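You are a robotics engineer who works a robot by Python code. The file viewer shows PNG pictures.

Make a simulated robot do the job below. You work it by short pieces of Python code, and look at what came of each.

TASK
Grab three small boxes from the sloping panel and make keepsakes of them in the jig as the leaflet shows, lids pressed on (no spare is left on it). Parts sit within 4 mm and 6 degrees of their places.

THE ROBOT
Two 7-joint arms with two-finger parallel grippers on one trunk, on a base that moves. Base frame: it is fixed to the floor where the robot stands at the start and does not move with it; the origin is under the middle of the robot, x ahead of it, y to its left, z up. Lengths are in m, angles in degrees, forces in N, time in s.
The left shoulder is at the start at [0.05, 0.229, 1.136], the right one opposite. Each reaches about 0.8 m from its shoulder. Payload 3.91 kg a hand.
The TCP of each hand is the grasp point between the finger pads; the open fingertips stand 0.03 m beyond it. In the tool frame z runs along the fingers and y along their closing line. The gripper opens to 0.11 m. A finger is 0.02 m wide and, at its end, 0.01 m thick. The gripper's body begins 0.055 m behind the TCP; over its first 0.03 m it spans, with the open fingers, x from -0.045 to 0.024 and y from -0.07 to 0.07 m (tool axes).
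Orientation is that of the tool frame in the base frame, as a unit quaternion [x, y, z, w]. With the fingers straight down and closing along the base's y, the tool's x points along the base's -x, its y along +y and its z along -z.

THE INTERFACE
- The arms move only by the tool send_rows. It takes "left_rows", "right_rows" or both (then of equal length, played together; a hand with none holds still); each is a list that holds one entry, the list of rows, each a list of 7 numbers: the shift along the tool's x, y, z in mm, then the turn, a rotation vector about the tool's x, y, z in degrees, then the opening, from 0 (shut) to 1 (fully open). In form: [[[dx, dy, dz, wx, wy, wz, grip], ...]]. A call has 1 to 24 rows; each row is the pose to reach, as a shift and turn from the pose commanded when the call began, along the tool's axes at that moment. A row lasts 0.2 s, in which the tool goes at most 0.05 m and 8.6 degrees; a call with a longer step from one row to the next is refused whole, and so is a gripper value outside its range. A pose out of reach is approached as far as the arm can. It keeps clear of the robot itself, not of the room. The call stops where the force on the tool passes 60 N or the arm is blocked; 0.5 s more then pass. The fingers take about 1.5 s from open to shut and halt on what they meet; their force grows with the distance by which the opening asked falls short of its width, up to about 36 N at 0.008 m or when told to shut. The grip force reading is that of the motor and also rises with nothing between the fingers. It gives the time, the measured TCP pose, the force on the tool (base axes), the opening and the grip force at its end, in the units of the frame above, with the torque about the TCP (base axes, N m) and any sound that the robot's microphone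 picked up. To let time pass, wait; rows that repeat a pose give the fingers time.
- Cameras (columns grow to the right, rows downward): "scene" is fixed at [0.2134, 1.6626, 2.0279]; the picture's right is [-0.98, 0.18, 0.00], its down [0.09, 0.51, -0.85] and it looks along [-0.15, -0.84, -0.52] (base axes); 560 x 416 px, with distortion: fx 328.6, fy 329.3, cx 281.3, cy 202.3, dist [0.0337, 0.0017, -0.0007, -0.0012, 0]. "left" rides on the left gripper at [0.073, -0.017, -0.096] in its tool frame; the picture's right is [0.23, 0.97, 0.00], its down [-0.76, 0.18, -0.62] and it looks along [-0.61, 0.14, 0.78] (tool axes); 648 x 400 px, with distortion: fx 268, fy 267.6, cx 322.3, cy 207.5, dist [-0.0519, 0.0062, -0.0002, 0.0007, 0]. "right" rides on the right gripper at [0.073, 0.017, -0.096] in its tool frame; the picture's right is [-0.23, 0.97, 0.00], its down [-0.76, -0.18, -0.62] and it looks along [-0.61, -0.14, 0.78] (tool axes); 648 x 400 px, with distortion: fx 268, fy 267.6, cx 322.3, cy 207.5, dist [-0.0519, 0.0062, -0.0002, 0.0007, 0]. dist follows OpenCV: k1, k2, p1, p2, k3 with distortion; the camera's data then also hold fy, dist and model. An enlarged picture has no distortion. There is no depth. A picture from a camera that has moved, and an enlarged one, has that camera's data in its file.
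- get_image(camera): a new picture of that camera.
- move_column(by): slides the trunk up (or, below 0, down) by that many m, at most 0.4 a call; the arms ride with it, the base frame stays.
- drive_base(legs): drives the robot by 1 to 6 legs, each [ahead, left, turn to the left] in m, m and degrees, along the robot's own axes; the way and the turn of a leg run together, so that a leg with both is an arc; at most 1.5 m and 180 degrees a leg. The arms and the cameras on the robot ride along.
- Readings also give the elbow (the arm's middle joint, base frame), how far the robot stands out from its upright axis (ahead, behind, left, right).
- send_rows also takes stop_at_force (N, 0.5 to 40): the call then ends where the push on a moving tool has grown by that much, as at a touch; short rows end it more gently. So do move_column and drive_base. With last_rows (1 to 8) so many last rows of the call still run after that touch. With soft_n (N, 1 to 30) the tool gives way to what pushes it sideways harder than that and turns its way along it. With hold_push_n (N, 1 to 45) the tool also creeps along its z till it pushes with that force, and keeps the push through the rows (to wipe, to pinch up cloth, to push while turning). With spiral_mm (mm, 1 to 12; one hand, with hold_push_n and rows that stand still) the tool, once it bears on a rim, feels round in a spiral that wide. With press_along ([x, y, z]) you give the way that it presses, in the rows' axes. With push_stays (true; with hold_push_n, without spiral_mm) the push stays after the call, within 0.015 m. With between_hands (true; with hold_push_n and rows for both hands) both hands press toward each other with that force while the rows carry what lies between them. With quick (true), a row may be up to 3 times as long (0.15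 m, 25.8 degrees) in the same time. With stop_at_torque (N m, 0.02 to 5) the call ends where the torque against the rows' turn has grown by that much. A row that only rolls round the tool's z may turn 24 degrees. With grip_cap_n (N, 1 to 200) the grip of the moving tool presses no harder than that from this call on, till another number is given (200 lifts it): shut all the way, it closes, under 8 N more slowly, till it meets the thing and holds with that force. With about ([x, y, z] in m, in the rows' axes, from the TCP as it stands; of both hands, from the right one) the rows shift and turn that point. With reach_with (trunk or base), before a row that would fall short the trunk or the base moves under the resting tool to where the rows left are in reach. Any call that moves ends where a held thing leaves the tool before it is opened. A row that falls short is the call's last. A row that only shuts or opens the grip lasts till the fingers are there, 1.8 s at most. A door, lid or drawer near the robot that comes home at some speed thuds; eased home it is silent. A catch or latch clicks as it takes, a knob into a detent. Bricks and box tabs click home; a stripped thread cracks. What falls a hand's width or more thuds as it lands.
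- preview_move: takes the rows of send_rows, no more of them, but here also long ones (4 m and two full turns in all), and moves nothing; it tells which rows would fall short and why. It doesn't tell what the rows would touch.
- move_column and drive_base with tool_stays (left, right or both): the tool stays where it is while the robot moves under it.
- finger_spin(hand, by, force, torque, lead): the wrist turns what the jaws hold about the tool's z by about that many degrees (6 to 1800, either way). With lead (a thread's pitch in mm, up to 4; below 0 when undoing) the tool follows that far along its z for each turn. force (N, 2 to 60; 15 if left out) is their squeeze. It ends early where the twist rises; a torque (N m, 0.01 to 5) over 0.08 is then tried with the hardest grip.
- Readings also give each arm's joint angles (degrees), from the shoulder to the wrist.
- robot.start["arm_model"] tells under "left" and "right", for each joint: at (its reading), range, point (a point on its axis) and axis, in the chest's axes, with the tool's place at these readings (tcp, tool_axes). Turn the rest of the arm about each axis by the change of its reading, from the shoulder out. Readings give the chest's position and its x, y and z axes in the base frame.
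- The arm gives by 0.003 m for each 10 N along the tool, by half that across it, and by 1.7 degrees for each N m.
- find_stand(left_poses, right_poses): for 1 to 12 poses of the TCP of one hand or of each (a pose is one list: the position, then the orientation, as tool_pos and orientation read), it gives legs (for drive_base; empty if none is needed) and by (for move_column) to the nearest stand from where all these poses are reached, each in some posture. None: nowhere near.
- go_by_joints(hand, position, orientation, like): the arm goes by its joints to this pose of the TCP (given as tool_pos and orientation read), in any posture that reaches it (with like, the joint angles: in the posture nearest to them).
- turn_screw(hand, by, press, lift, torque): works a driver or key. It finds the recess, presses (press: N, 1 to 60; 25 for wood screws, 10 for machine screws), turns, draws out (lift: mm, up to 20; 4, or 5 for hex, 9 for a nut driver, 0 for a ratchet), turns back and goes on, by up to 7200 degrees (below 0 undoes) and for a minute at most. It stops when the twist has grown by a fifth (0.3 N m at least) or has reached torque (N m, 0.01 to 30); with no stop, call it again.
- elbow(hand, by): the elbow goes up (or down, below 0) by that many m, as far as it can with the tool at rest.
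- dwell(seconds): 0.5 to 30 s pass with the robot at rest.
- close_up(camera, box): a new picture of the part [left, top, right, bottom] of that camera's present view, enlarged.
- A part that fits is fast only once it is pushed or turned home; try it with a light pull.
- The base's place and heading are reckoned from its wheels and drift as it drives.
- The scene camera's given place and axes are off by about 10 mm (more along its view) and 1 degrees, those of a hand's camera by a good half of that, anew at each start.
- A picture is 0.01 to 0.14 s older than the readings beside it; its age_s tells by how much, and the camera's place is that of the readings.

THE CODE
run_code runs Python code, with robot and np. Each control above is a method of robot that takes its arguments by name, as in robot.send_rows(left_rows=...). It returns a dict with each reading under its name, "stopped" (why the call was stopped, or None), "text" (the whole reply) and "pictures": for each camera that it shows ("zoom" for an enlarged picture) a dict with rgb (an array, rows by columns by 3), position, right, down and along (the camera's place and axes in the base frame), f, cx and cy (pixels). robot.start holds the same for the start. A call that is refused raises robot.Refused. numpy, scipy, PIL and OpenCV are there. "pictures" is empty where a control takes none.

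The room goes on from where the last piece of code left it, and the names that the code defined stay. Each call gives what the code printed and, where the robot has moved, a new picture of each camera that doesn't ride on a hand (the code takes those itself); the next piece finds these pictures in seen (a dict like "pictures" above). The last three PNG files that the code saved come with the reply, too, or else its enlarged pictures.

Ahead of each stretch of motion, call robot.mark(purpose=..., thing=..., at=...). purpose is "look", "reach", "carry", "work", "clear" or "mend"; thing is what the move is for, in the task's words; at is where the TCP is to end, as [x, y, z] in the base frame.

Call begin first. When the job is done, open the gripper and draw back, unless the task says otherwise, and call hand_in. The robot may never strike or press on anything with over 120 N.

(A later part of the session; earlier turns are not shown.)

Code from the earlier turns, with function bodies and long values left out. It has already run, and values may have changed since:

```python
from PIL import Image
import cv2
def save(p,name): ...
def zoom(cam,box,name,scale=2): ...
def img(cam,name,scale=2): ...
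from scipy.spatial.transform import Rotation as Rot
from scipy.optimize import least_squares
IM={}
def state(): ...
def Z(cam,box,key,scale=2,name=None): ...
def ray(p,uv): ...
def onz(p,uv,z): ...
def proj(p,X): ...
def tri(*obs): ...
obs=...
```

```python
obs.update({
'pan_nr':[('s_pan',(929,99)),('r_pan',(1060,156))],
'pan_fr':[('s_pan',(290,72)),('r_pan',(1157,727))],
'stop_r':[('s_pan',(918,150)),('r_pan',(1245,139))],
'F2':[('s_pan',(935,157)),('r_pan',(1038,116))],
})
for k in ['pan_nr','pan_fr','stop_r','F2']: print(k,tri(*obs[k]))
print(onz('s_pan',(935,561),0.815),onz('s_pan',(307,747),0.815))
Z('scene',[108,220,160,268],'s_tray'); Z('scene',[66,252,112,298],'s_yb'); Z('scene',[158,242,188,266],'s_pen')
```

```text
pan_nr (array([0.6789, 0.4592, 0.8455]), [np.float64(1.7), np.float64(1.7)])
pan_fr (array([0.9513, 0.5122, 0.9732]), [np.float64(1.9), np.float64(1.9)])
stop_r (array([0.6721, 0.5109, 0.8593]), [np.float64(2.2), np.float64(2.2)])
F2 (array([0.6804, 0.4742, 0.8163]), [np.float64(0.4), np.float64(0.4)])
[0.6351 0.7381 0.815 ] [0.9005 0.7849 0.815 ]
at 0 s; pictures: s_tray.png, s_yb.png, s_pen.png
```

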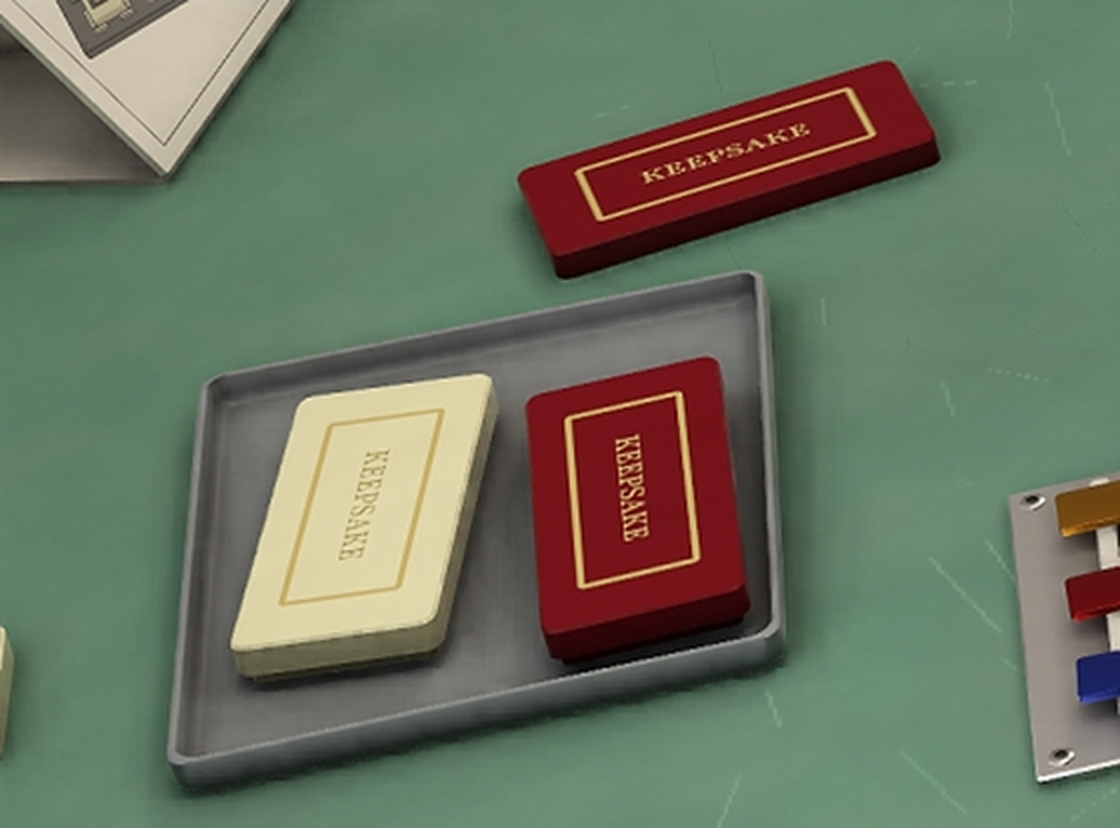

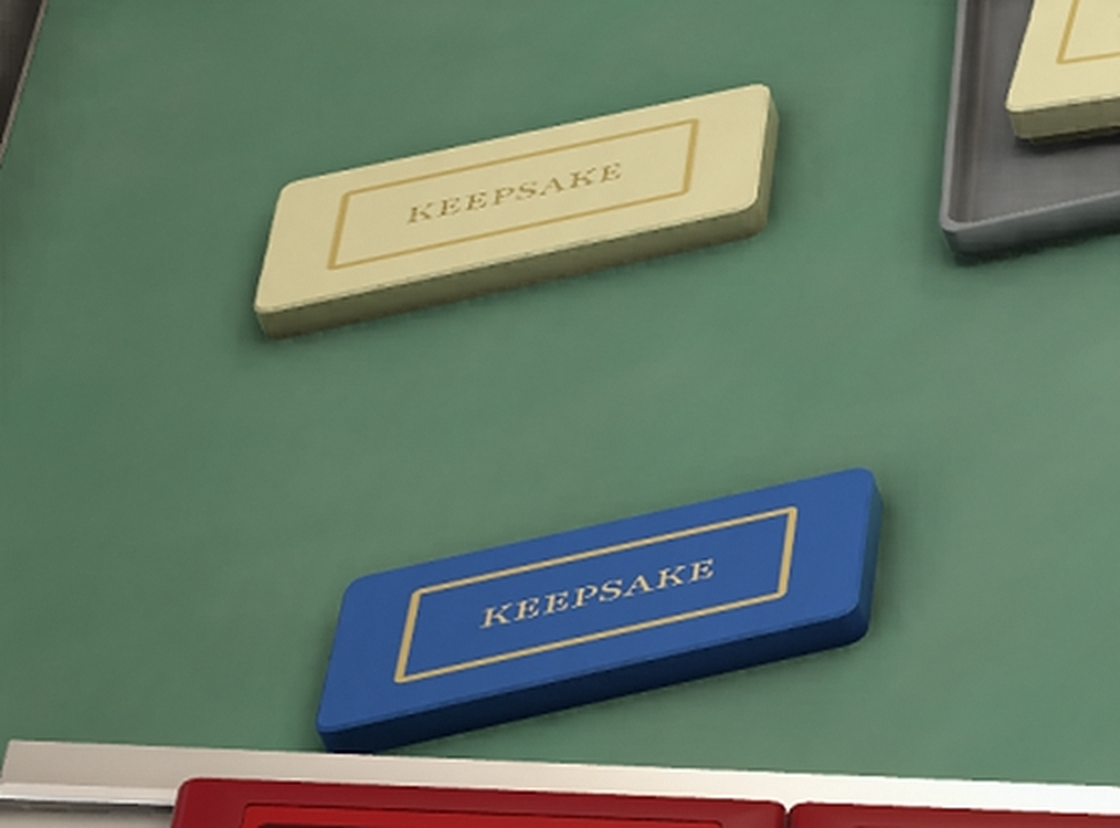

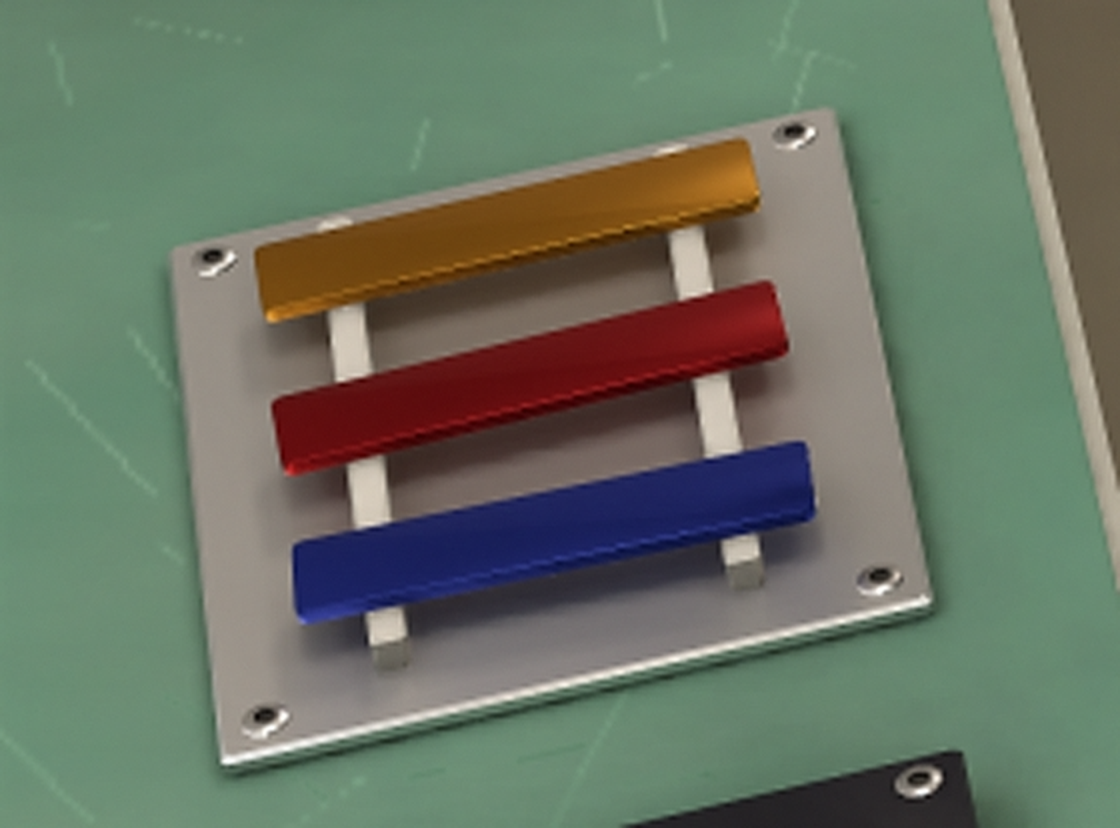

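```python
p=Z('scene',[72,160,138,232],'s_leaf',scale=2)
src=np.float32([(186,386),(547,40),(898,413),(624,806)])
dst=np.float32([(0,0),(1400,0),(1400,1050),(0,1050)])
H=cv2.getPerspectiveTransform(src,dst)
Image.fromarray(cv2.warpPerspective(p['rgb'],H,(1400,1050),flags=cv2.INTER_CUBIC)).save('leaf.png')
Z('scene',[92,290,142,325],'s_box1'); Z('scene',[92,318,142,353],'s_box2')
```

```text
at 0 s; pictures: leaf.png, s_box1.png, s_box2.png
```

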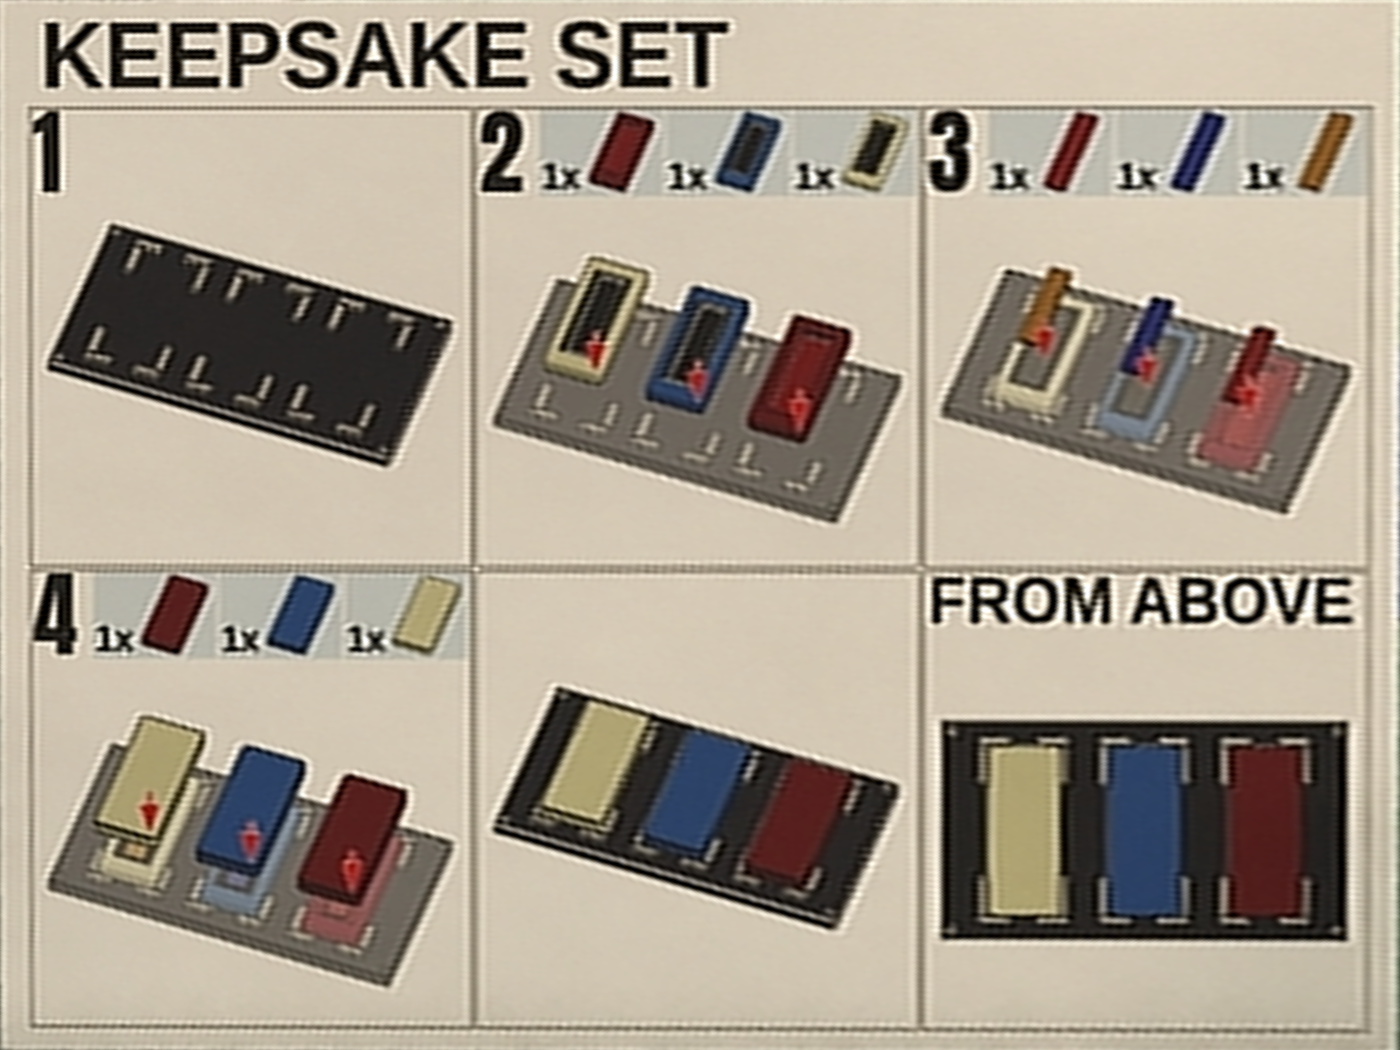

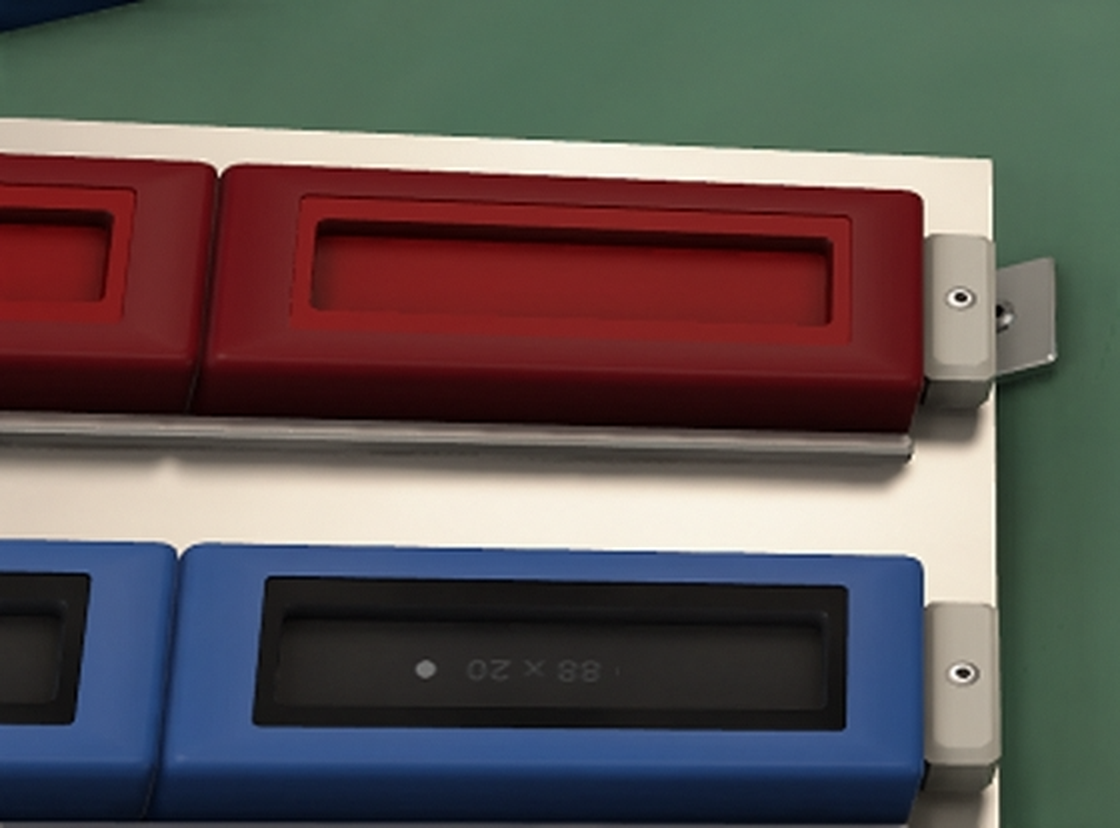

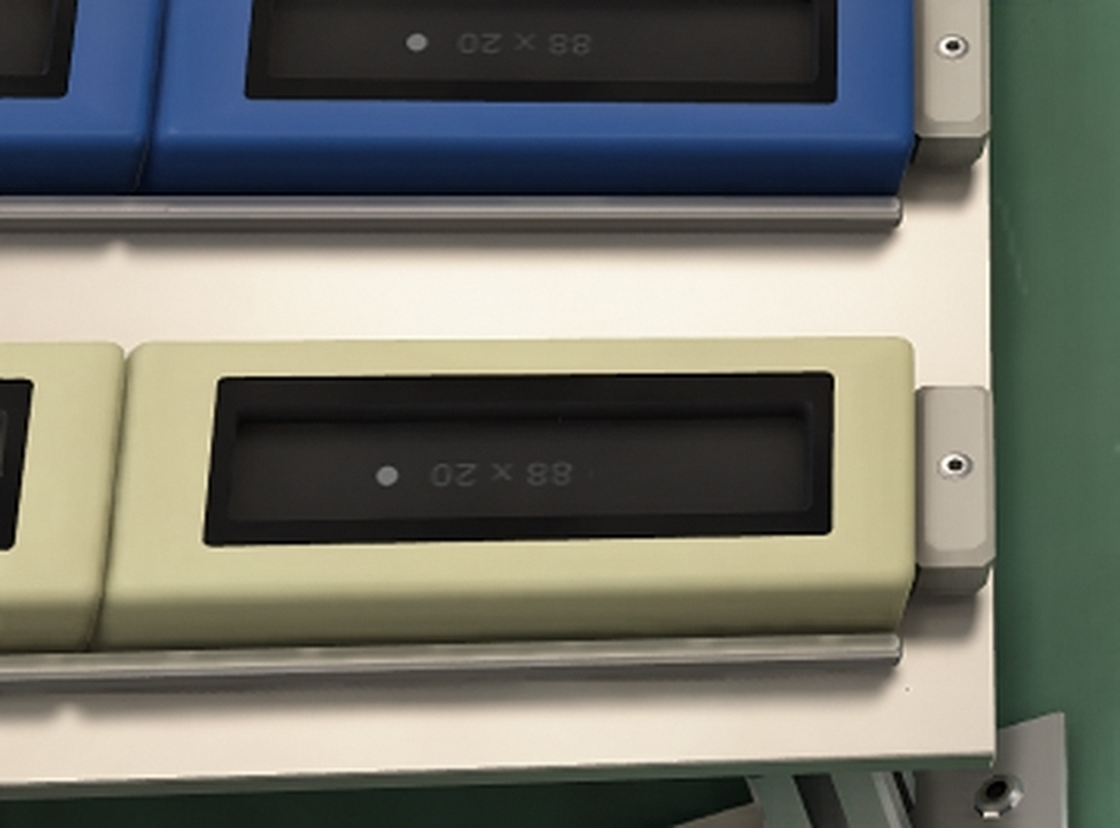

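```python
Z('scene',[160,110,340,350],'s_rob'); Z('scene',[100,280,300,416],'s_under')
A=np.radians(11.0)
U=np.array([np.cos(A),np.sin(A),0]);V=np.array([-np.sin(A),np.cos(A),0]);W=np.array([0,0,1.])
def B(u,v,z): return U*u+V*v+W*z
def uv(X): X=np.asarray(X); return np.stack([X@U,X@V,X@W],-1)
Rdown=Rot.from_quat([0,1,0,0])
def ori(yaw,tilt=0):
    # tilt>0: fingers point forward
    return Rot.from_euler('z',yaw,degrees=True)*Rot.from_euler('y',-tilt,degrees=True)*Rdown
def pose(p,R): return list(map(float,p))+list(map(float,R.as_quat()))
print(ori(11,25).as_matrix())
LP=[pose(B(.93,v,.965),ori(11,25)) for v in (.373,.467,.56)]+[pose(B(.597,v,.855),ori(11)) for v in (.224,.328,.432)]
print(robot.find_stand(left_poses=LP)['text'])
RP=[pose(B(.573,v,.85),ori(11)) for v in (.07,-.012)]+[pose(B(.597,v,.865),ori(11)) for v in (.224,.328,.432)]
print(robot.find_stand(right_poses=RP)['text'])
print(robot.find_stand(left_poses=RP)['text'])
print(robot.find_stand(left_poses=LP,right_poses=RP)['text'])
for t in (0,15,25,35):
    print(t,robot.find_stand(right_poses=[pose(B(.997,-.046,.845),ori(11,t))])['text'])
    print(t,robot.find_stand(left_poses=[pose(B(.96,.142,.845),ori(9,t))])['text'])
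```

```text
[[-0.8897 -0.1908  0.4149]
 [-0.1729  0.9816  0.0806]
 [-0.4226  0.     -0.9063]]
legs: [[0.225, 0.3, 0.0]]
by: 0.0
legs: [[0.225, 0.375, 0.0]]
by: 0.0
legs: [[0.075, 0.0, 0.0]]
by: 0.0
legs: [[0.225, 0.375, 0.0]]
by: 0.0
0 legs: [[0.3, 0.0, 0.0], [0.0, 0.0, 90.0]]
by: -0.2
0 legs: [[0.225, 0.15, 0.0], [0.0, 0.0, -60.0]]
by: 0.0
15 legs: [[0.225, 0.15, 0.0], [0.0, 0.0, 60.0]]
by: -0.1
15 legs: [[0.225, 0.075, 0.0], [0.0, 0.0, -30.0]]
by: -0.1
25 legs: [[0.225, 0.075, 0.0], [0.0, 0.0, 60.0]]
by: 0.0
25 legs: [[0.3, 0.075, 0.0]]
by: -0.1
35 legs: [[0.3, 0.225, 0.0], [0.0, 0.0, 15.0]]
by: -0.1
35 legs: [[0.3, 0.0, 0.0]]
by: 0.0
at 0 s; pictures: scene, s_rob.png, s_under.png
```

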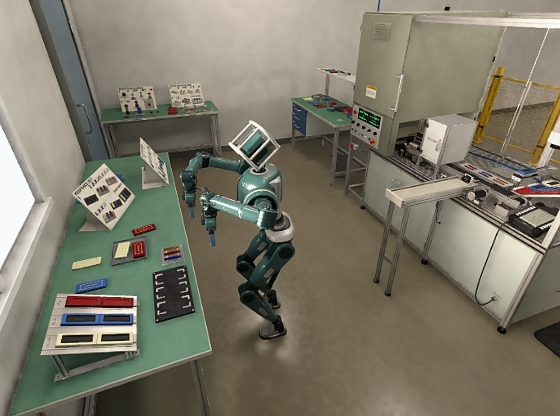

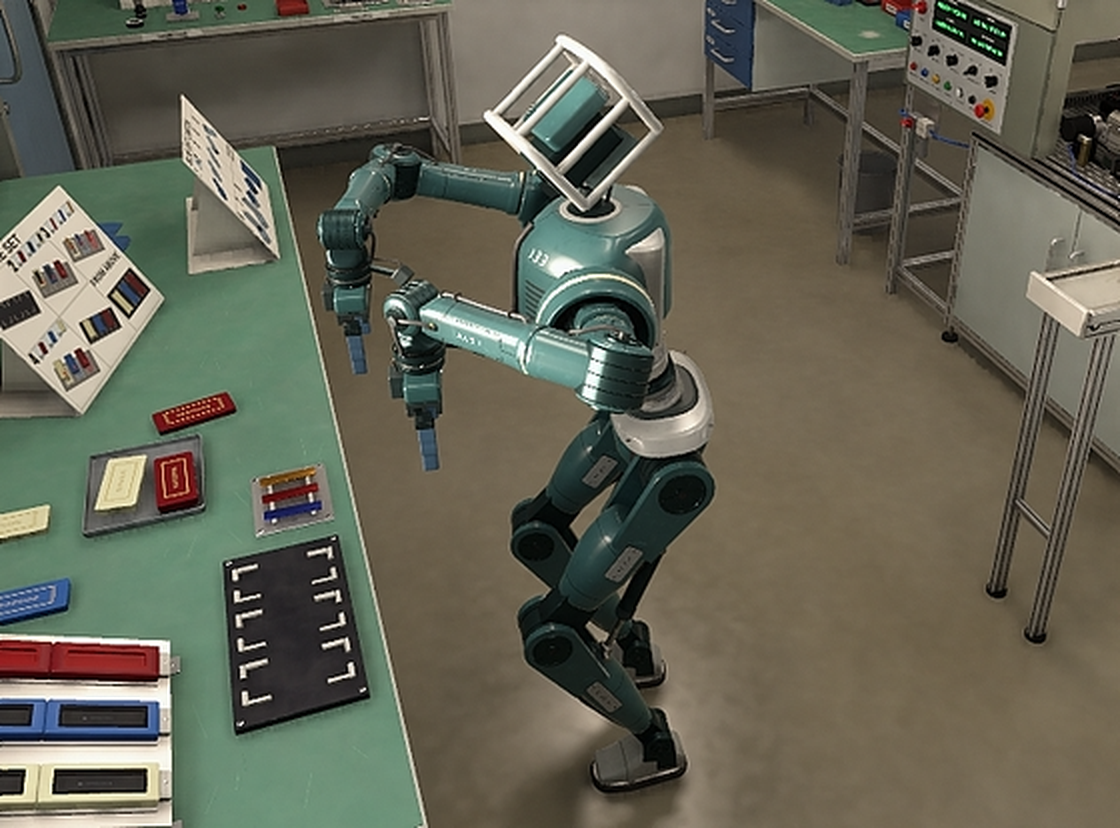

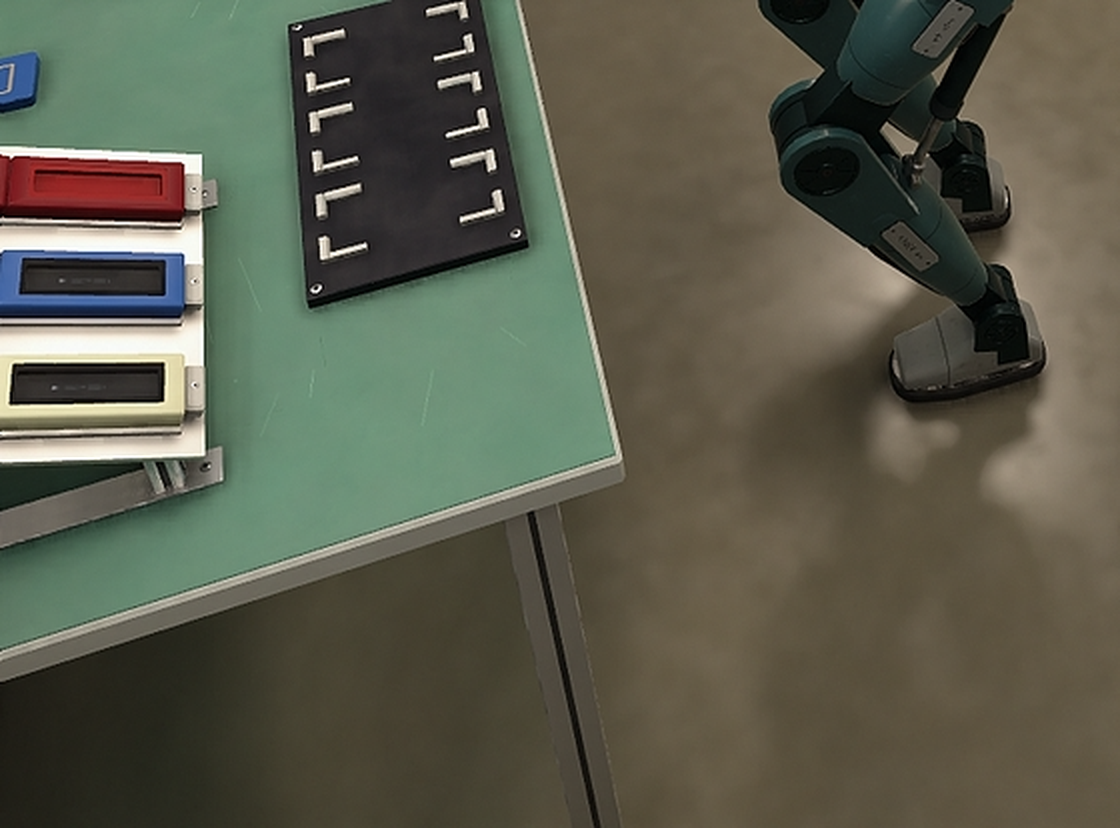

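```python
def ony(p,uv_,y):
    o,d=ray(p,uv_); return o+d*(y-o[1])/d[1]
for n,px,y in [('knee',(518,625),.1),('thigh1',(560,575),.1),('thigh2',(600,510),.1),('thigh3',(628,470),.1),('pelvis',(611,430),.0),('chest',(513,270),0)]:
    print(n,ony('s_rob',px,y))
print('edge',uv(onz('s_under',(618,456),.812)),uv(onz('s_jig',(680,0),.812)),uv(onz('s_rob',(275,147),.812)),uv(onz('l_jig',(650,80),.812)))
AM=robot.start['arm_model']
def fk(h,q):
    m=AM[h]; R=np.eye(3); t=np.zeros(3); pts=[]
    for i in range(7):
        a=np.array(m['axis'][i]); a=a/np.linalg.norm(a); p=np.array(m['point'][i])
        pts.append(R@p+t)
        Ri=Rot.from_rotvec(a*np.radians(q[i]-m['at'][i])).as_matrix()
        t=R@(p-Ri@p)+t; R=R@Ri
    return R@np.array(m['tcp'])+t, R@np.array(m['tool_axes']).T, pts
for h in ('left','right'):
    m=AM[h]; P=np.array(m['point']); print(np.linalg.norm(P[3]-P[1]),np.linalg.norm(P[5]-P[3]),np.linalg.norm(np.array(m['tcp'])-P[5]))
    for e in (2,10,20,40,144):
        q=list(m['at']); q[3]=e; pts=fk(h,q)[2]; print(e,np.linalg.norm(pts[5]-pts[1]))
```

```text
knee [0.2119 0.1    0.4175]
thigh1 [0.1271 0.1    0.5303]
thigh2 [0.0483 0.1    0.6742]
thigh3 [-0.0039  0.1     0.7577]
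pelvis [0.0117 0.     0.7736]
chest [0.1651 0.     1.1216]
edge [0.4859 0.7011 0.812 ] [ 0.4744 -0.0718  0.812 ] [ 0.462  -1.4975  0.812 ] [0.4693 0.3251 0.812 ]
0.31060705078925693 0.3005881734200466 0.19
2 0.6104877038506736
10 0.6110515416028982
20 0.6075721457021724
40 0.5868069207305436
144 0.22674815538624649
0.3106788856681445 0.30060435791917584 0.19000002631578766
2 0.6105757135329174
10 0.6111395110583105
20 0.6076594748050312
40 0.5868910276976086
144 0.2267812911026624
at 0 s; pictures: none, as the robot has not moved
```

```python
def onplane(p,uv_,P0,n):
    o,d=ray(p,uv_); return o+d*((P0-o)@n)/(d@n)
sl=np.radians(25); N=-U*np.sin(sl)+W*np.cos(sl); S=U*np.cos(sl)+W*np.sin(sl)
P0=np.array([0.6789,0.4592,0.8455])+N*0.019
for n,pts in {'r_up':[(395,99),(618,107),(614,158),(386,154)],'b_up':[(367,247),(600,249),(594,306),(356,305)],'y_up':[(333,410),(582,408),(574,472),(321,476)],'y_lo':[(652,409),(877,408),(875,465),(645,471)]}.items():
    P=np.array([onplane('s_pan',p,P0,N) for p in pts]); print(n,uv(P.mean(0)),np.linalg.norm(P-np.roll(P,-1,0),axis=1))
P=np.array([onplane('s_box2',p,P0,N) for p in [(128,343),(914,337),(915,581),(103,600)]]); print(np.linalg.norm(P-np.roll(P,-1,0),axis=1))
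def ik(h,p,R,stand,q0=None,zc=1.137):
    Rb=Rot.from_euler('z',stand[2],degrees=True).as_matrix(); c=B(stand[0],stand[1],zc)
    pl=Rb.T@(p-c); Rl=Rb.T@R.as_matrix(); rg=np.array(AM[h]['range']); mid=rg.mean(1); hw=(rg[:,1]-rg[:,0])/2
    def f(q):
        t,Rm,_=fk(h,q); return np.r_[(t-pl)*1000,Rot.from_matrix(Rm@Rl.T).as_rotvec()*200,((q-mid)/hw)**4*1.0]
    s=least_squares(f,np.array(AM[h]['at']) if q0 is None else q0,bounds=(rg[:,0],rg[:,1]),max_nfev=150)
    return s.x,np.linalg.norm(s.fun[:6]),fk(h,s.x)[2][3]
st=(0.25,0.30,11)
for h,PP in (('left',LP),('right',RP+[pose(B(.707,-.261,.845),ori(22))])):
    q=None
    for P in PP:
        q,e,el=ik(h,np.array(P[:3]),Rot.from_quat(P[3:]),st,q); print(h,uv(P[:3]),q.round(0),round(e,1),el.round(2))
```

```text
r_up [0.9355 0.376  0.9511] [0.1003 0.0367 0.1001 0.0382]
b_up [0.9365 0.4744 0.9515] [0.0985 0.0366 0.0983 0.0359]
y_up [0.9374 0.5721 0.952 ] [0.0988 0.0365 0.0979 0.0361]
y_lo [0.8218 0.5727 0.8981] [0.0986 0.0342 0.0985 0.0357]
[0.1264 0.0537 0.1263 0.0538]
left [0.93  0.373 0.965] [-66. 147.  56.  90.  87. -39.  60.] 115.7 [0.3  0.38 0.1 ]
left [0.93  0.467 0.965] [-66. 147.  52.  83.  93. -42.  49.] 66.9 [0.3  0.38 0.1 ]
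left [0.93  0.56  0.965] [-66. 147.  46.  72. 105. -43.  34.] 31.2 [0.3  0.39 0.1 ]
left [0.597 0.224 0.855] [-66. 147.  55. 129.  91. -38.  90.] 160.4 [0.3  0.38 0.1 ]
left [0.597 0.328 0.855] [-66. 147.  51. 127.  90. -45.  88.] 84.6 [0.3  0.38 0.1 ]
left [0.597 0.432 0.855] [-66. 147.  45. 125.  89. -50.  85.] 15.0 [0.3  0.39 0.1 ]
right [0.573 0.07  0.85 ] [  76.   64.  -96.  131. -107.   80. -111.] 0.0 [ 0.2  -0.5  -0.04]
right [ 0.573 -0.012  0.85 ] [  67.   78.  -87.  128. -105.   78. -129.] 0.0 [ 0.13 -0.53 -0.03]
right [0.597 0.224 0.865] [  87.   30. -104.  119.  -99.   78.  -90.] 0.0 [ 0.33 -0.37 -0.02]
right [0.597 0.328 0.865] [  88.   10. -103.  105.  -95.   77.  -84.] 0.0 [ 0.36 -0.26 -0.01]
right [0.597 0.432 0.865] [ 84.  -8. -99.  86. -95.  81. -85.] 0.0 [ 0.35 -0.16 -0.03]
right [ 0.707 -0.261  0.845] [ 108.   70. -135.   81.  -90.   61. -172.] 50.6 [ 0.17 -0.52  0.02]
at 0 s; pictures: none, as the robot has not moved
```

```python
def jac(h,q):
    m=AM[h]; R=np.eye(3); t=np.zeros(3); pts=[];ax=[]
    for i in range(7):
        a=np.array(m['axis'][i]); a=a/np.linalg.norm(a); p=np.array(m['point'][i])
        pts.append(R@p+t); ax.append(R@a)
        Ri=cv2.Rodrigues(a*np.radians(q[i]-m['at'][i]))[0]
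        t=R@(p-Ri@p)+t; R=R@Ri
    tcp=R@np.array(m['tcp'])+t; ax=np.array(ax); pts=np.array(pts)
    return tcp,R@np.array(m['tool_axes']).T,np.vstack([np.cross(ax,tcp-pts).T,ax.T]),pts
def ik(h,p,R,stand,q0=None,zc=1.137):
    Rb=Rot.from_euler('z',stand[2],degrees=True).as_matrix(); c=B(stand[0],stand[1],zc)
    pl=Rb.T@(p-c); Rl=Rb.T@R.as_matrix(); rg=np.array(AM[h]['range']); mid=rg.mean(1); hw=(rg[:,1]-rg[:,0])/2
    q=np.array(AM[h]['at'] if q0 is None else q0,float)
    for it in range(260):
        t,Rm,J,pts=jac(h,q); e=np.r_[pl-t,cv2.Rodrigues(Rl@Rm.T)[0].ravel()]
        s=min(1,0.02/max(1e-9,np.linalg.norm(e[:3])),0.1/max(1e-9,np.linalg.norm(e[3:])))
        Jp=J.T@np.linalg.inv(J@J.T+1e-4*np.eye(6)); g=-((q-mid)/hw)**5*0.15*(it<240)
        q=np.clip(q+np.degrees(Jp@(e*s)+(np.eye(7)-Jp@J)@g),rg[:,0],rg[:,1])
    return q,np.linalg.norm(e[:3])*1000+np.degrees(np.linalg.norm(e[3:])),pts[3]
def test(st,sets,zc=1.137):
  for h,PP in sets:
    q=None
    for P in PP:
        q,e,el=ik(h,np.array(P[:3]),Rot.from_quat(P[3:]),st,q,zc); print(h,uv(P[:3]),q.round(0),round(e,1),el.round(2))
test((0.25,0.30,11),(('left',LP),('right',RP+[pose(B(.707,-.261,.845),ori(22))])))
LID=[pose(B(.707,-.261,.845),ori(22)),pose(B(.96,.142,.845),ori(9)),pose(B(.997,-.046,.845),ori(11))]+RP[2:]
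for st in [(0.30,0.2,36),(0.32,0.2,30)]:
    print(st); test(st,(('right',LID),),1.10)
```

```text
left [0.93  0.373 0.965] [-66. 147.  54.  67. 100. -52.  56.] 238.2 [0.3  0.38 0.1 ]
left [0.93  0.467 0.965] [-66. 147.  52.  65. 103. -51.  43.] 151.9 [0.3  0.38 0.1 ]
left [0.93  0.56  0.965] [-66. 147.  49.  61. 110. -49.  29.] 82.3 [0.3  0.39 0.1 ]
left [0.597 0.224 0.855] [-66. 147.  59. 112.  95. -52. 106.] 248.1 [0.3  0.38 0.1 ]
left [0.597 0.328 0.855] [-66. 147.  56. 117.  92. -55.  97.] 139.4 [0.3  0.38 0.1 ]
left [0.597 0.432 0.855] [-66. 147.  47. 123.  89. -53.  87.] 28.5 [0.3  0.39 0.1 ]
right [0.573 0.07  0.85 ] [  73.   64.  -93.  131. -108.   81. -111.] 0.0 [ 0.2  -0.5  -0.05]
right [ 0.573 -0.012  0.85 ] [  62.   78.  -81.  128. -106.   79. -129.] 0.0 [ 0.12 -0.53 -0.04]
right [0.597 0.224 0.865] [  87.   30. -103.  119. -100.   79.  -90.] 0.0 [ 0.33 -0.37 -0.02]
right [0.597 0.328 0.865] [  88.   10. -104.  105.  -95.   77.  -84.] 0.0 [ 0.36 -0.26 -0.01]
right [0.597 0.432 0.865] [  86.   -9. -101.   86.  -93.   79.  -85.] 0.0 [ 0.35 -0.16 -0.03]
right [ 0.707 -0.261  0.845] [  72.   70.  -84.   65.  -91.   77. -172.] 24.4 [ 0.17 -0.51 -0.04]
(0.3, 0.2, 36)
right [ 0.707 -0.261  0.845] [  69.  122.  -93.  109.  -86.   67. -172.] 8.4 [-0.09 -0.5   0.05]
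right [0.96  0.142 0.845] [  85.   43.  -94.   64.  -90.   82. -131.] 0.0 [ 0.29 -0.42 -0.02]
right [ 0.997 -0.046  0.845] [  82.   57.  -89.   54.  -90.   83. -159.] 0.0 [ 0.23 -0.48 -0.03]
right [0.597 0.224 0.865] [  92.   37. -103.  136.  -97.   81.  -55.] 0.0 [ 0.31 -0.4   0.01]
right [0.597 0.328 0.865] [  95.   17. -103.  117.  -91.   78.  -56.] 0.0 [ 0.35 -0.3   0.02]
right [0.597 0.432 0.865] [  93.    0. -101.   93.  -87.   79.  -63.] 0.0 [ 0.36 -0.21  0.01]
(0.32, 0.2, 30)
right [ 0.707 -0.261  0.845] [  62.  116.  -86.  111.  -86.   66. -172.] 5.5 [-0.05 -0.52  0.06]
right [0.96  0.142 0.845] [  86.   34.  -95.   63.  -90.   82. -130.] 0.0 [ 0.32 -0.39 -0.02]
right [ 0.997 -0.046  0.845] [  83.   50.  -91.   54.  -90.   82. -157.] 0.0 [ 0.26 -0.45 -0.03]
right [0.597 0.224 0.865] [  94.   28. -104.  134.  -96.   79.  -55.] 0.0 [ 0.33 -0.35  0.02]
right [0.597 0.328 0.865] [  95.    9. -103.  114.  -90.   77.  -56.] 0.0 [ 0.36 -0.26  0.02]
right [0.597 0.432 0.865] [  92.   -8. -100.   89.  -87.   79.  -64.] 0.0 [ 0.35 -0.17  0.01]
at 0 s; pictures: none, as the robot has not moved
```

```python
LAST=dict(robot.start)
def cur(h): return np.array(LAST[h+'_tool_pos']),Rot.from_quat(LAST[h+'_orientation'])
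def row(h,p,R,g,ref=None):
    p0,R0=cur(h) if ref is None else ref
    return [float(x) for x in np.r_[R0.inv().apply(np.asarray(p)-p0)*1000,(R0.inv()*R).as_rotvec(degrees=True),g]]
def virt(P,st):
    Rb=Rot.from_euler('z',st[2],degrees=True); c=B(st[0],st[1],0)
    return Rb.inv().apply(np.array(P[:3])-c),Rb.inv()*Rot.from_quat(P[3:])
for st,PP in [((0.25,0.30,11),RP+[pose(B(.573,.05,.92),ori(11))]),((0.25,0.27,11),RP),((0.28,0.06,46),LID),((0.28,0.07,50),LID)]:
    print(st)
    for P in PP:
        print('  ',uv(P[:3]),robot.preview_move(right_rows=[[row('right',*virt(P,st),1)]])['text'])
test((0.28,0.06,46),(('right',LID),))
```

```text
(0.25, 0.3, 11)
   [0.573 0.07  0.85 ] every row is in reach
   [ 0.573 -0.012  0.85 ] every row is in reach
   [0.597 0.224 0.865] every row is in reach
   [0.597 0.328 0.865] every row is in reach
   [0.597 0.432 0.865] every row is in reach
   [0.573 0.05  0.92 ] every row is in reach
(0.25, 0.27, 11)
   [0.573 0.07  0.85 ] every row is in reach
   [ 0.573 -0.012  0.85 ] every row is in reach
   [0.597 0.224 0.865] every row is in reach
   [0.597 0.328 0.865] every row is in reach
   [0.597 0.432 0.865] every row is in reach
(0.28, 0.06, 46)
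   [ 0.707 -0.261  0.845] right hand would fall short: row 1 (row 1: joint 4 at its end (1 is at the shoulder); short by 0.281 m and 11.0 degrees; another posture of the arm reaches the last pose; with reach_with the robot looks for a place from which the rows are in reach)
   [0.96  0.142 0.845] every row is in reach
   [ 0.997 -0.046  0.845] every row is in reach
   [0.597 0.224 0.865] every row is in reach
   [0.597 0.328 0.865] every row is in reach
   [0.597 0.432 0.865] every row is in reach
(0.28, 0.07, 50)
   [ 0.707 -0.261  0.845] right hand would fall short: row 1 (row 1: joint 4 at its end (1 is at the shoulder); short by 0.361 m and 15.0 degrees; another posture of the arm reaches the last pose; with reach_with the robot looks for a place from which the rows are in reach)
   [0.96  0.142 0.845] every row is in reach
   [ 0.997 -0.046  0.845] every row is in reach
   [0.597 0.224 0.865] every row is in reach
   [0.597 0.328 0.865] every row is in reach
   [0.597 0.432 0.865] every row is in reach
right [ 0.707 -0.261  0.845] [  30.  123.  -80.  125.  -88.   38. -152.] 0.0 [-0.02 -0.5   0.13]
right [0.96  0.142 0.845] [  80.   34.  -92.   49.  -91.   79. -127.] 0.0 [ 0.32 -0.38 -0.05]
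right [ 0.997 -0.046  0.845] [  77.   57.  -88.   56.  -91.   79. -145.] 0.0 [ 0.23 -0.48 -0.04]
right [0.597 0.224 0.865] [  87.   25. -103.  115.  -98.   78.  -54.] 0.0 [ 0.34 -0.34 -0.02]
right [0.597 0.328 0.865] [  87.    8. -102.   90.  -93.   78.  -62.] 0.0 [ 0.36 -0.25 -0.02]
right [0.597 0.432 0.865] [ 84. -12. -98.  56. -92.  81. -76.] 0.0 [ 0.35 -0.15 -0.04]
at 0 s; pictures: scene
```

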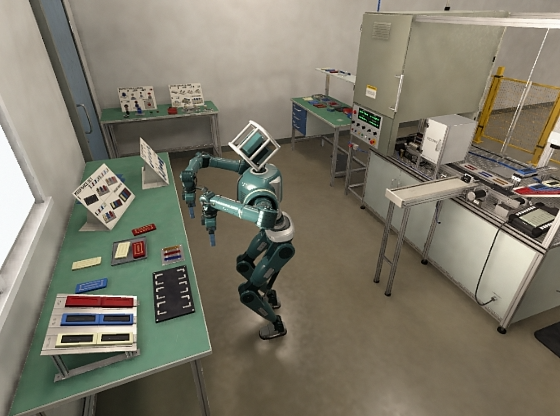

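```python
for k,p in IM.items():
    p['stand']=0
    if p['cam']!='scene': p['tool']=cur(p['cam'])
STAND=1
_Z=Z
def Z(cam,box,key,scale=2,name=None):
    p=_Z(cam,box,key,scale,name); p['stand']=STAND; p['tools']={h:cur(h) for h in ('left','right')}
    if cam!='scene': p['tool']=cur(cam)
    return p
def upd(r,show=True):
    LAST.update({k:v for k,v in r.items() if k not in('pictures',)})
    if show: print(r['text'])
    return r
robot.mark(purpose='reach',thing='small boxes on the sloping panel',at=[float(x) for x in B(.553,.606,1.078)])
r=upd(robot.drive_base(legs=[[0.225,0.293,10.9]]))
Z('left',[0,0,648,400],'l1'); Z('right',[0,0,648,400],'r1')
```

```text
time_s: 3.2
left_tool_pos: [0.4317, 0.6939, 1.078]
left_orientation: [-0.094, 0.996, 0.0, 0.0]
left_force: [0.0, -0.5, -0.4]
left_torque: [0.03, 0.0, -0.03]
left_grip_width: 0.1096
left_grasp_force: 0.1
left_joint angles: [3.1, 111.4, 15.4, 127.6, 118.1, -90.8, 40.2]
left_elbow: [0.1618, 0.8237, 1.254]
right_tool_pos: [0.5913, 0.4387, 1.0649]
right_orientation: [-0.092, 0.996, 0.0, 0.001]
right_force: [0.2, -0.2, 0.4]
right_torque: [-0.01, -0.03, 0.0]
right_grip_width: 0.11
right_grasp_force: 0.1
right_joint angles: [105.1, 4.8, -86.2, 85.0, -75.4, 96.2, -98.4]
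right_elbow: [0.584, 0.1426, 1.2202]
trunk travel left (down, up): [-0.356, 0.147]
robot x, y, heading: [0.1929, 0.308, 10.8]
stands out: [0.458, 0.295, 0.588, 0.295]
chest position: [0.1958, 0.3072, 1.1358]
chest axes: [[0.9829, 0.1842, 0.0005], [-0.1842, 0.9829, 0.0003], [-0.0004, -0.0004, 1.0]]
at 3 s; pictures: scene, l1.png, r1.png
```

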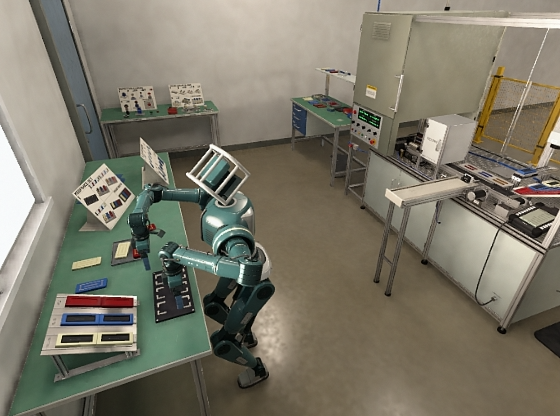

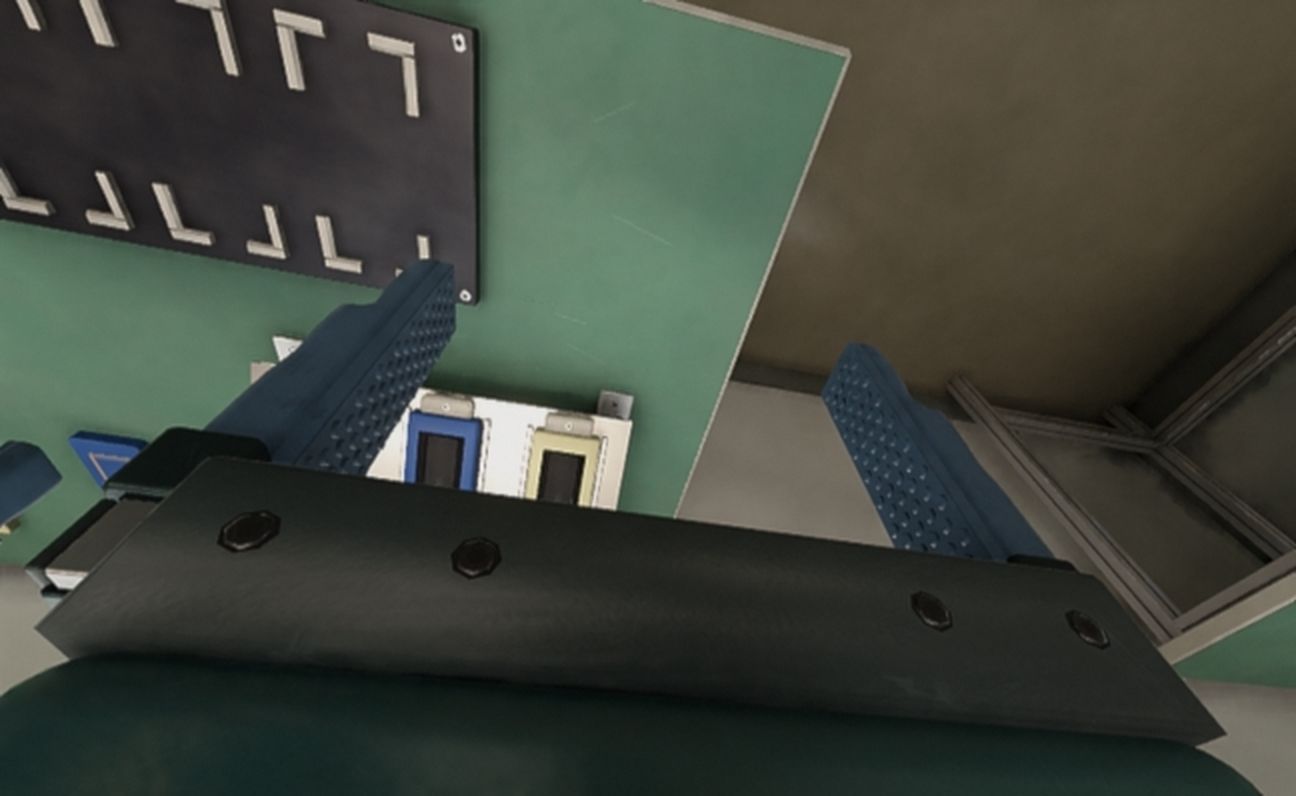

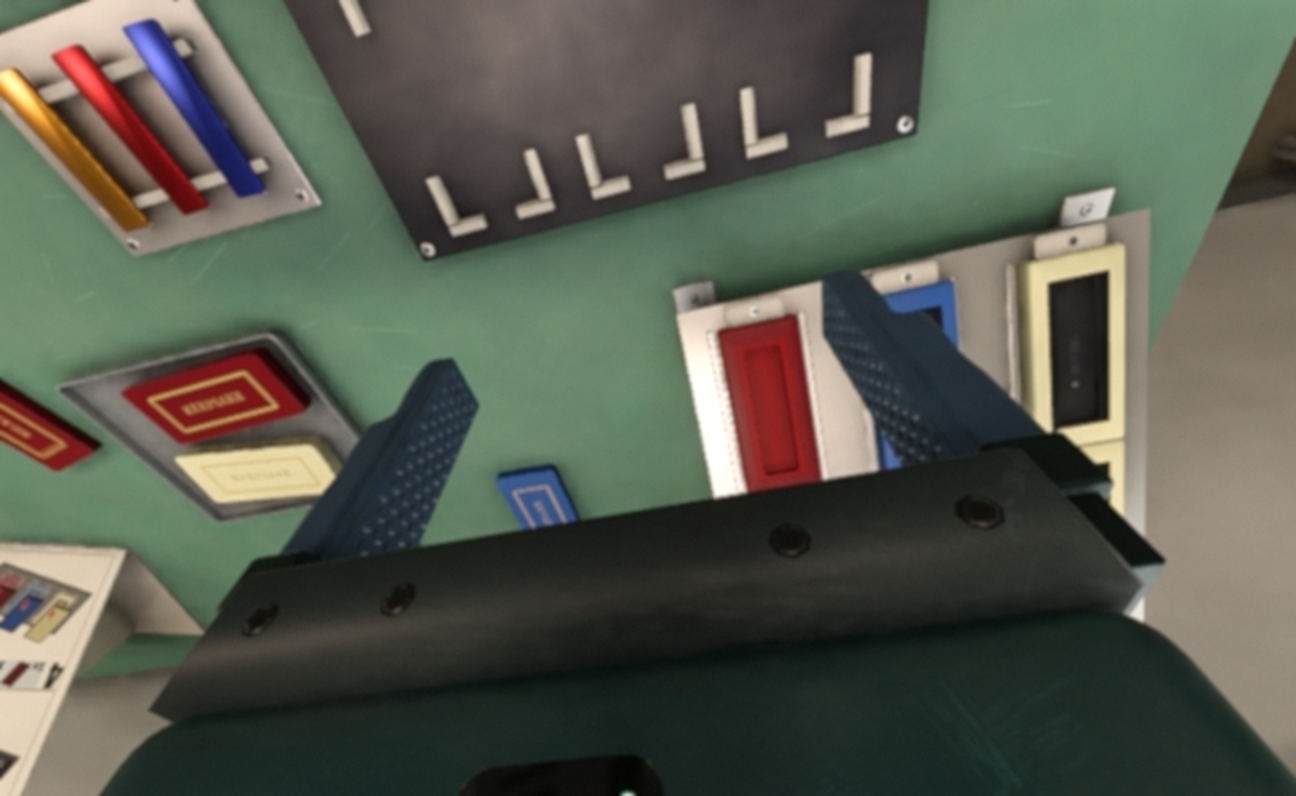

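```python
import time
def mosaic(cam,key,zoomf=5,region=None,F=None):
    Wd,Ht=(560,416) if cam=='scene' else (648,400)
    region=region or (0,0,Wd,Ht); w,h=Wd/zoomf,Ht/zoomf
    nx=max(1,int(np.ceil((region[2]-region[0]-w)/(w*.93)))+1); ny=max(1,int(np.ceil((region[3]-region[1]-h)/(h*.9)))+1)
    tiles=[]
    for y in np.linspace(region[1],region[3]-h,ny):
        for x in np.linspace(region[0],region[2]-w,nx):
            tiles.append(robot.close_up(camera=cam,box=[int(max(0,round(x))),int(max(0,round(y))),int(round(x+w)),int(round(y+h))])['pictures']['zoom'])
    F=F or (328.6 if cam=='scene' else 268)*zoomf
    x0=min(-t['cx']/t['f'] for t in tiles);x1=max((t['rgb'].shape[1]-t['cx'])/t['f'] for t in tiles)
    y0=min(-t['cy']/t['f'] for t in tiles);y1=max((t['rgb'].shape[0]-t['cy'])/t['f'] for t in tiles)
    sz=(int((x1-x0)*F),int((y1-y0)*F)); cx,cy=-x0*F,-y0*F
    acc=np.zeros((sz[1],sz[0],3),np.float32); ws=np.zeros((sz[1],sz[0]),np.float32)
    for t in tiles:
        s=F/t['f']; hh,ww=t['rgb'].shape[:2]; ox,oy=cx-s*t['cx'],cy-s*t['cy']
        a,b=max(0,int(ox)),max(0,int(oy)); c,d=min(sz[0],int(ox+s*ww)+1),min(sz[1],int(oy+s*hh)+1)
        M=np.array([[s,0,ox-a],[0,s,oy-b]])
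        wt=np.outer(np.clip(np.minimum(np.arange(hh),np.arange(hh)[::-1])-2,0,30),np.clip(np.minimum(np.arange(ww),np.arange(ww)[::-1])-2,0,30)).astype(np.float32)
        wv=cv2.warpAffine(wt,M,(c-a,d-b)); acc[b:d,a:c]+=cv2.warpAffine(t['rgb'].astype(np.float32),M,(c-a,d-b),flags=cv2.INTER_CUBIC)*wv[...,None]; ws[b:d,a:c]+=wv
    p={k:np.array(tiles[0][k]) for k in('position','right','down','along')}
    p.update(rgb=np.clip(acc/np.maximum(ws,1e-6)[...,None],0,255).astype(np.uint8),f=F,cx=cx,cy=cy,cam=cam,stand=STAND,tools={h:cur(h) for h in ('left','right')})
    if cam!='scene': p['tool']=cur(cam)
    IM[key]=p; return p
def show(key,name=None,box=None,width=1400):
    im=Image.fromarray(IM[key]['rgb'])
    if box: im=im.crop(box)
    s=width/im.width; im.resize((width,int(im.height*s)),Image.LANCZOS).save(name or key+'.png'); return s
t=time.time(); mosaic('left','L1',region=(0,0,420,260)); print(time.time()-t); mosaic('right','R1',region=(0,0,648,280)); print(time.time()-t)
print(show('L1'), show('R1'))
```

```text
13.766542196273804
31.564841747283936
0.6084311169056932 0.3922667413841412
at 3 s; pictures: L1.png, R1.png
```

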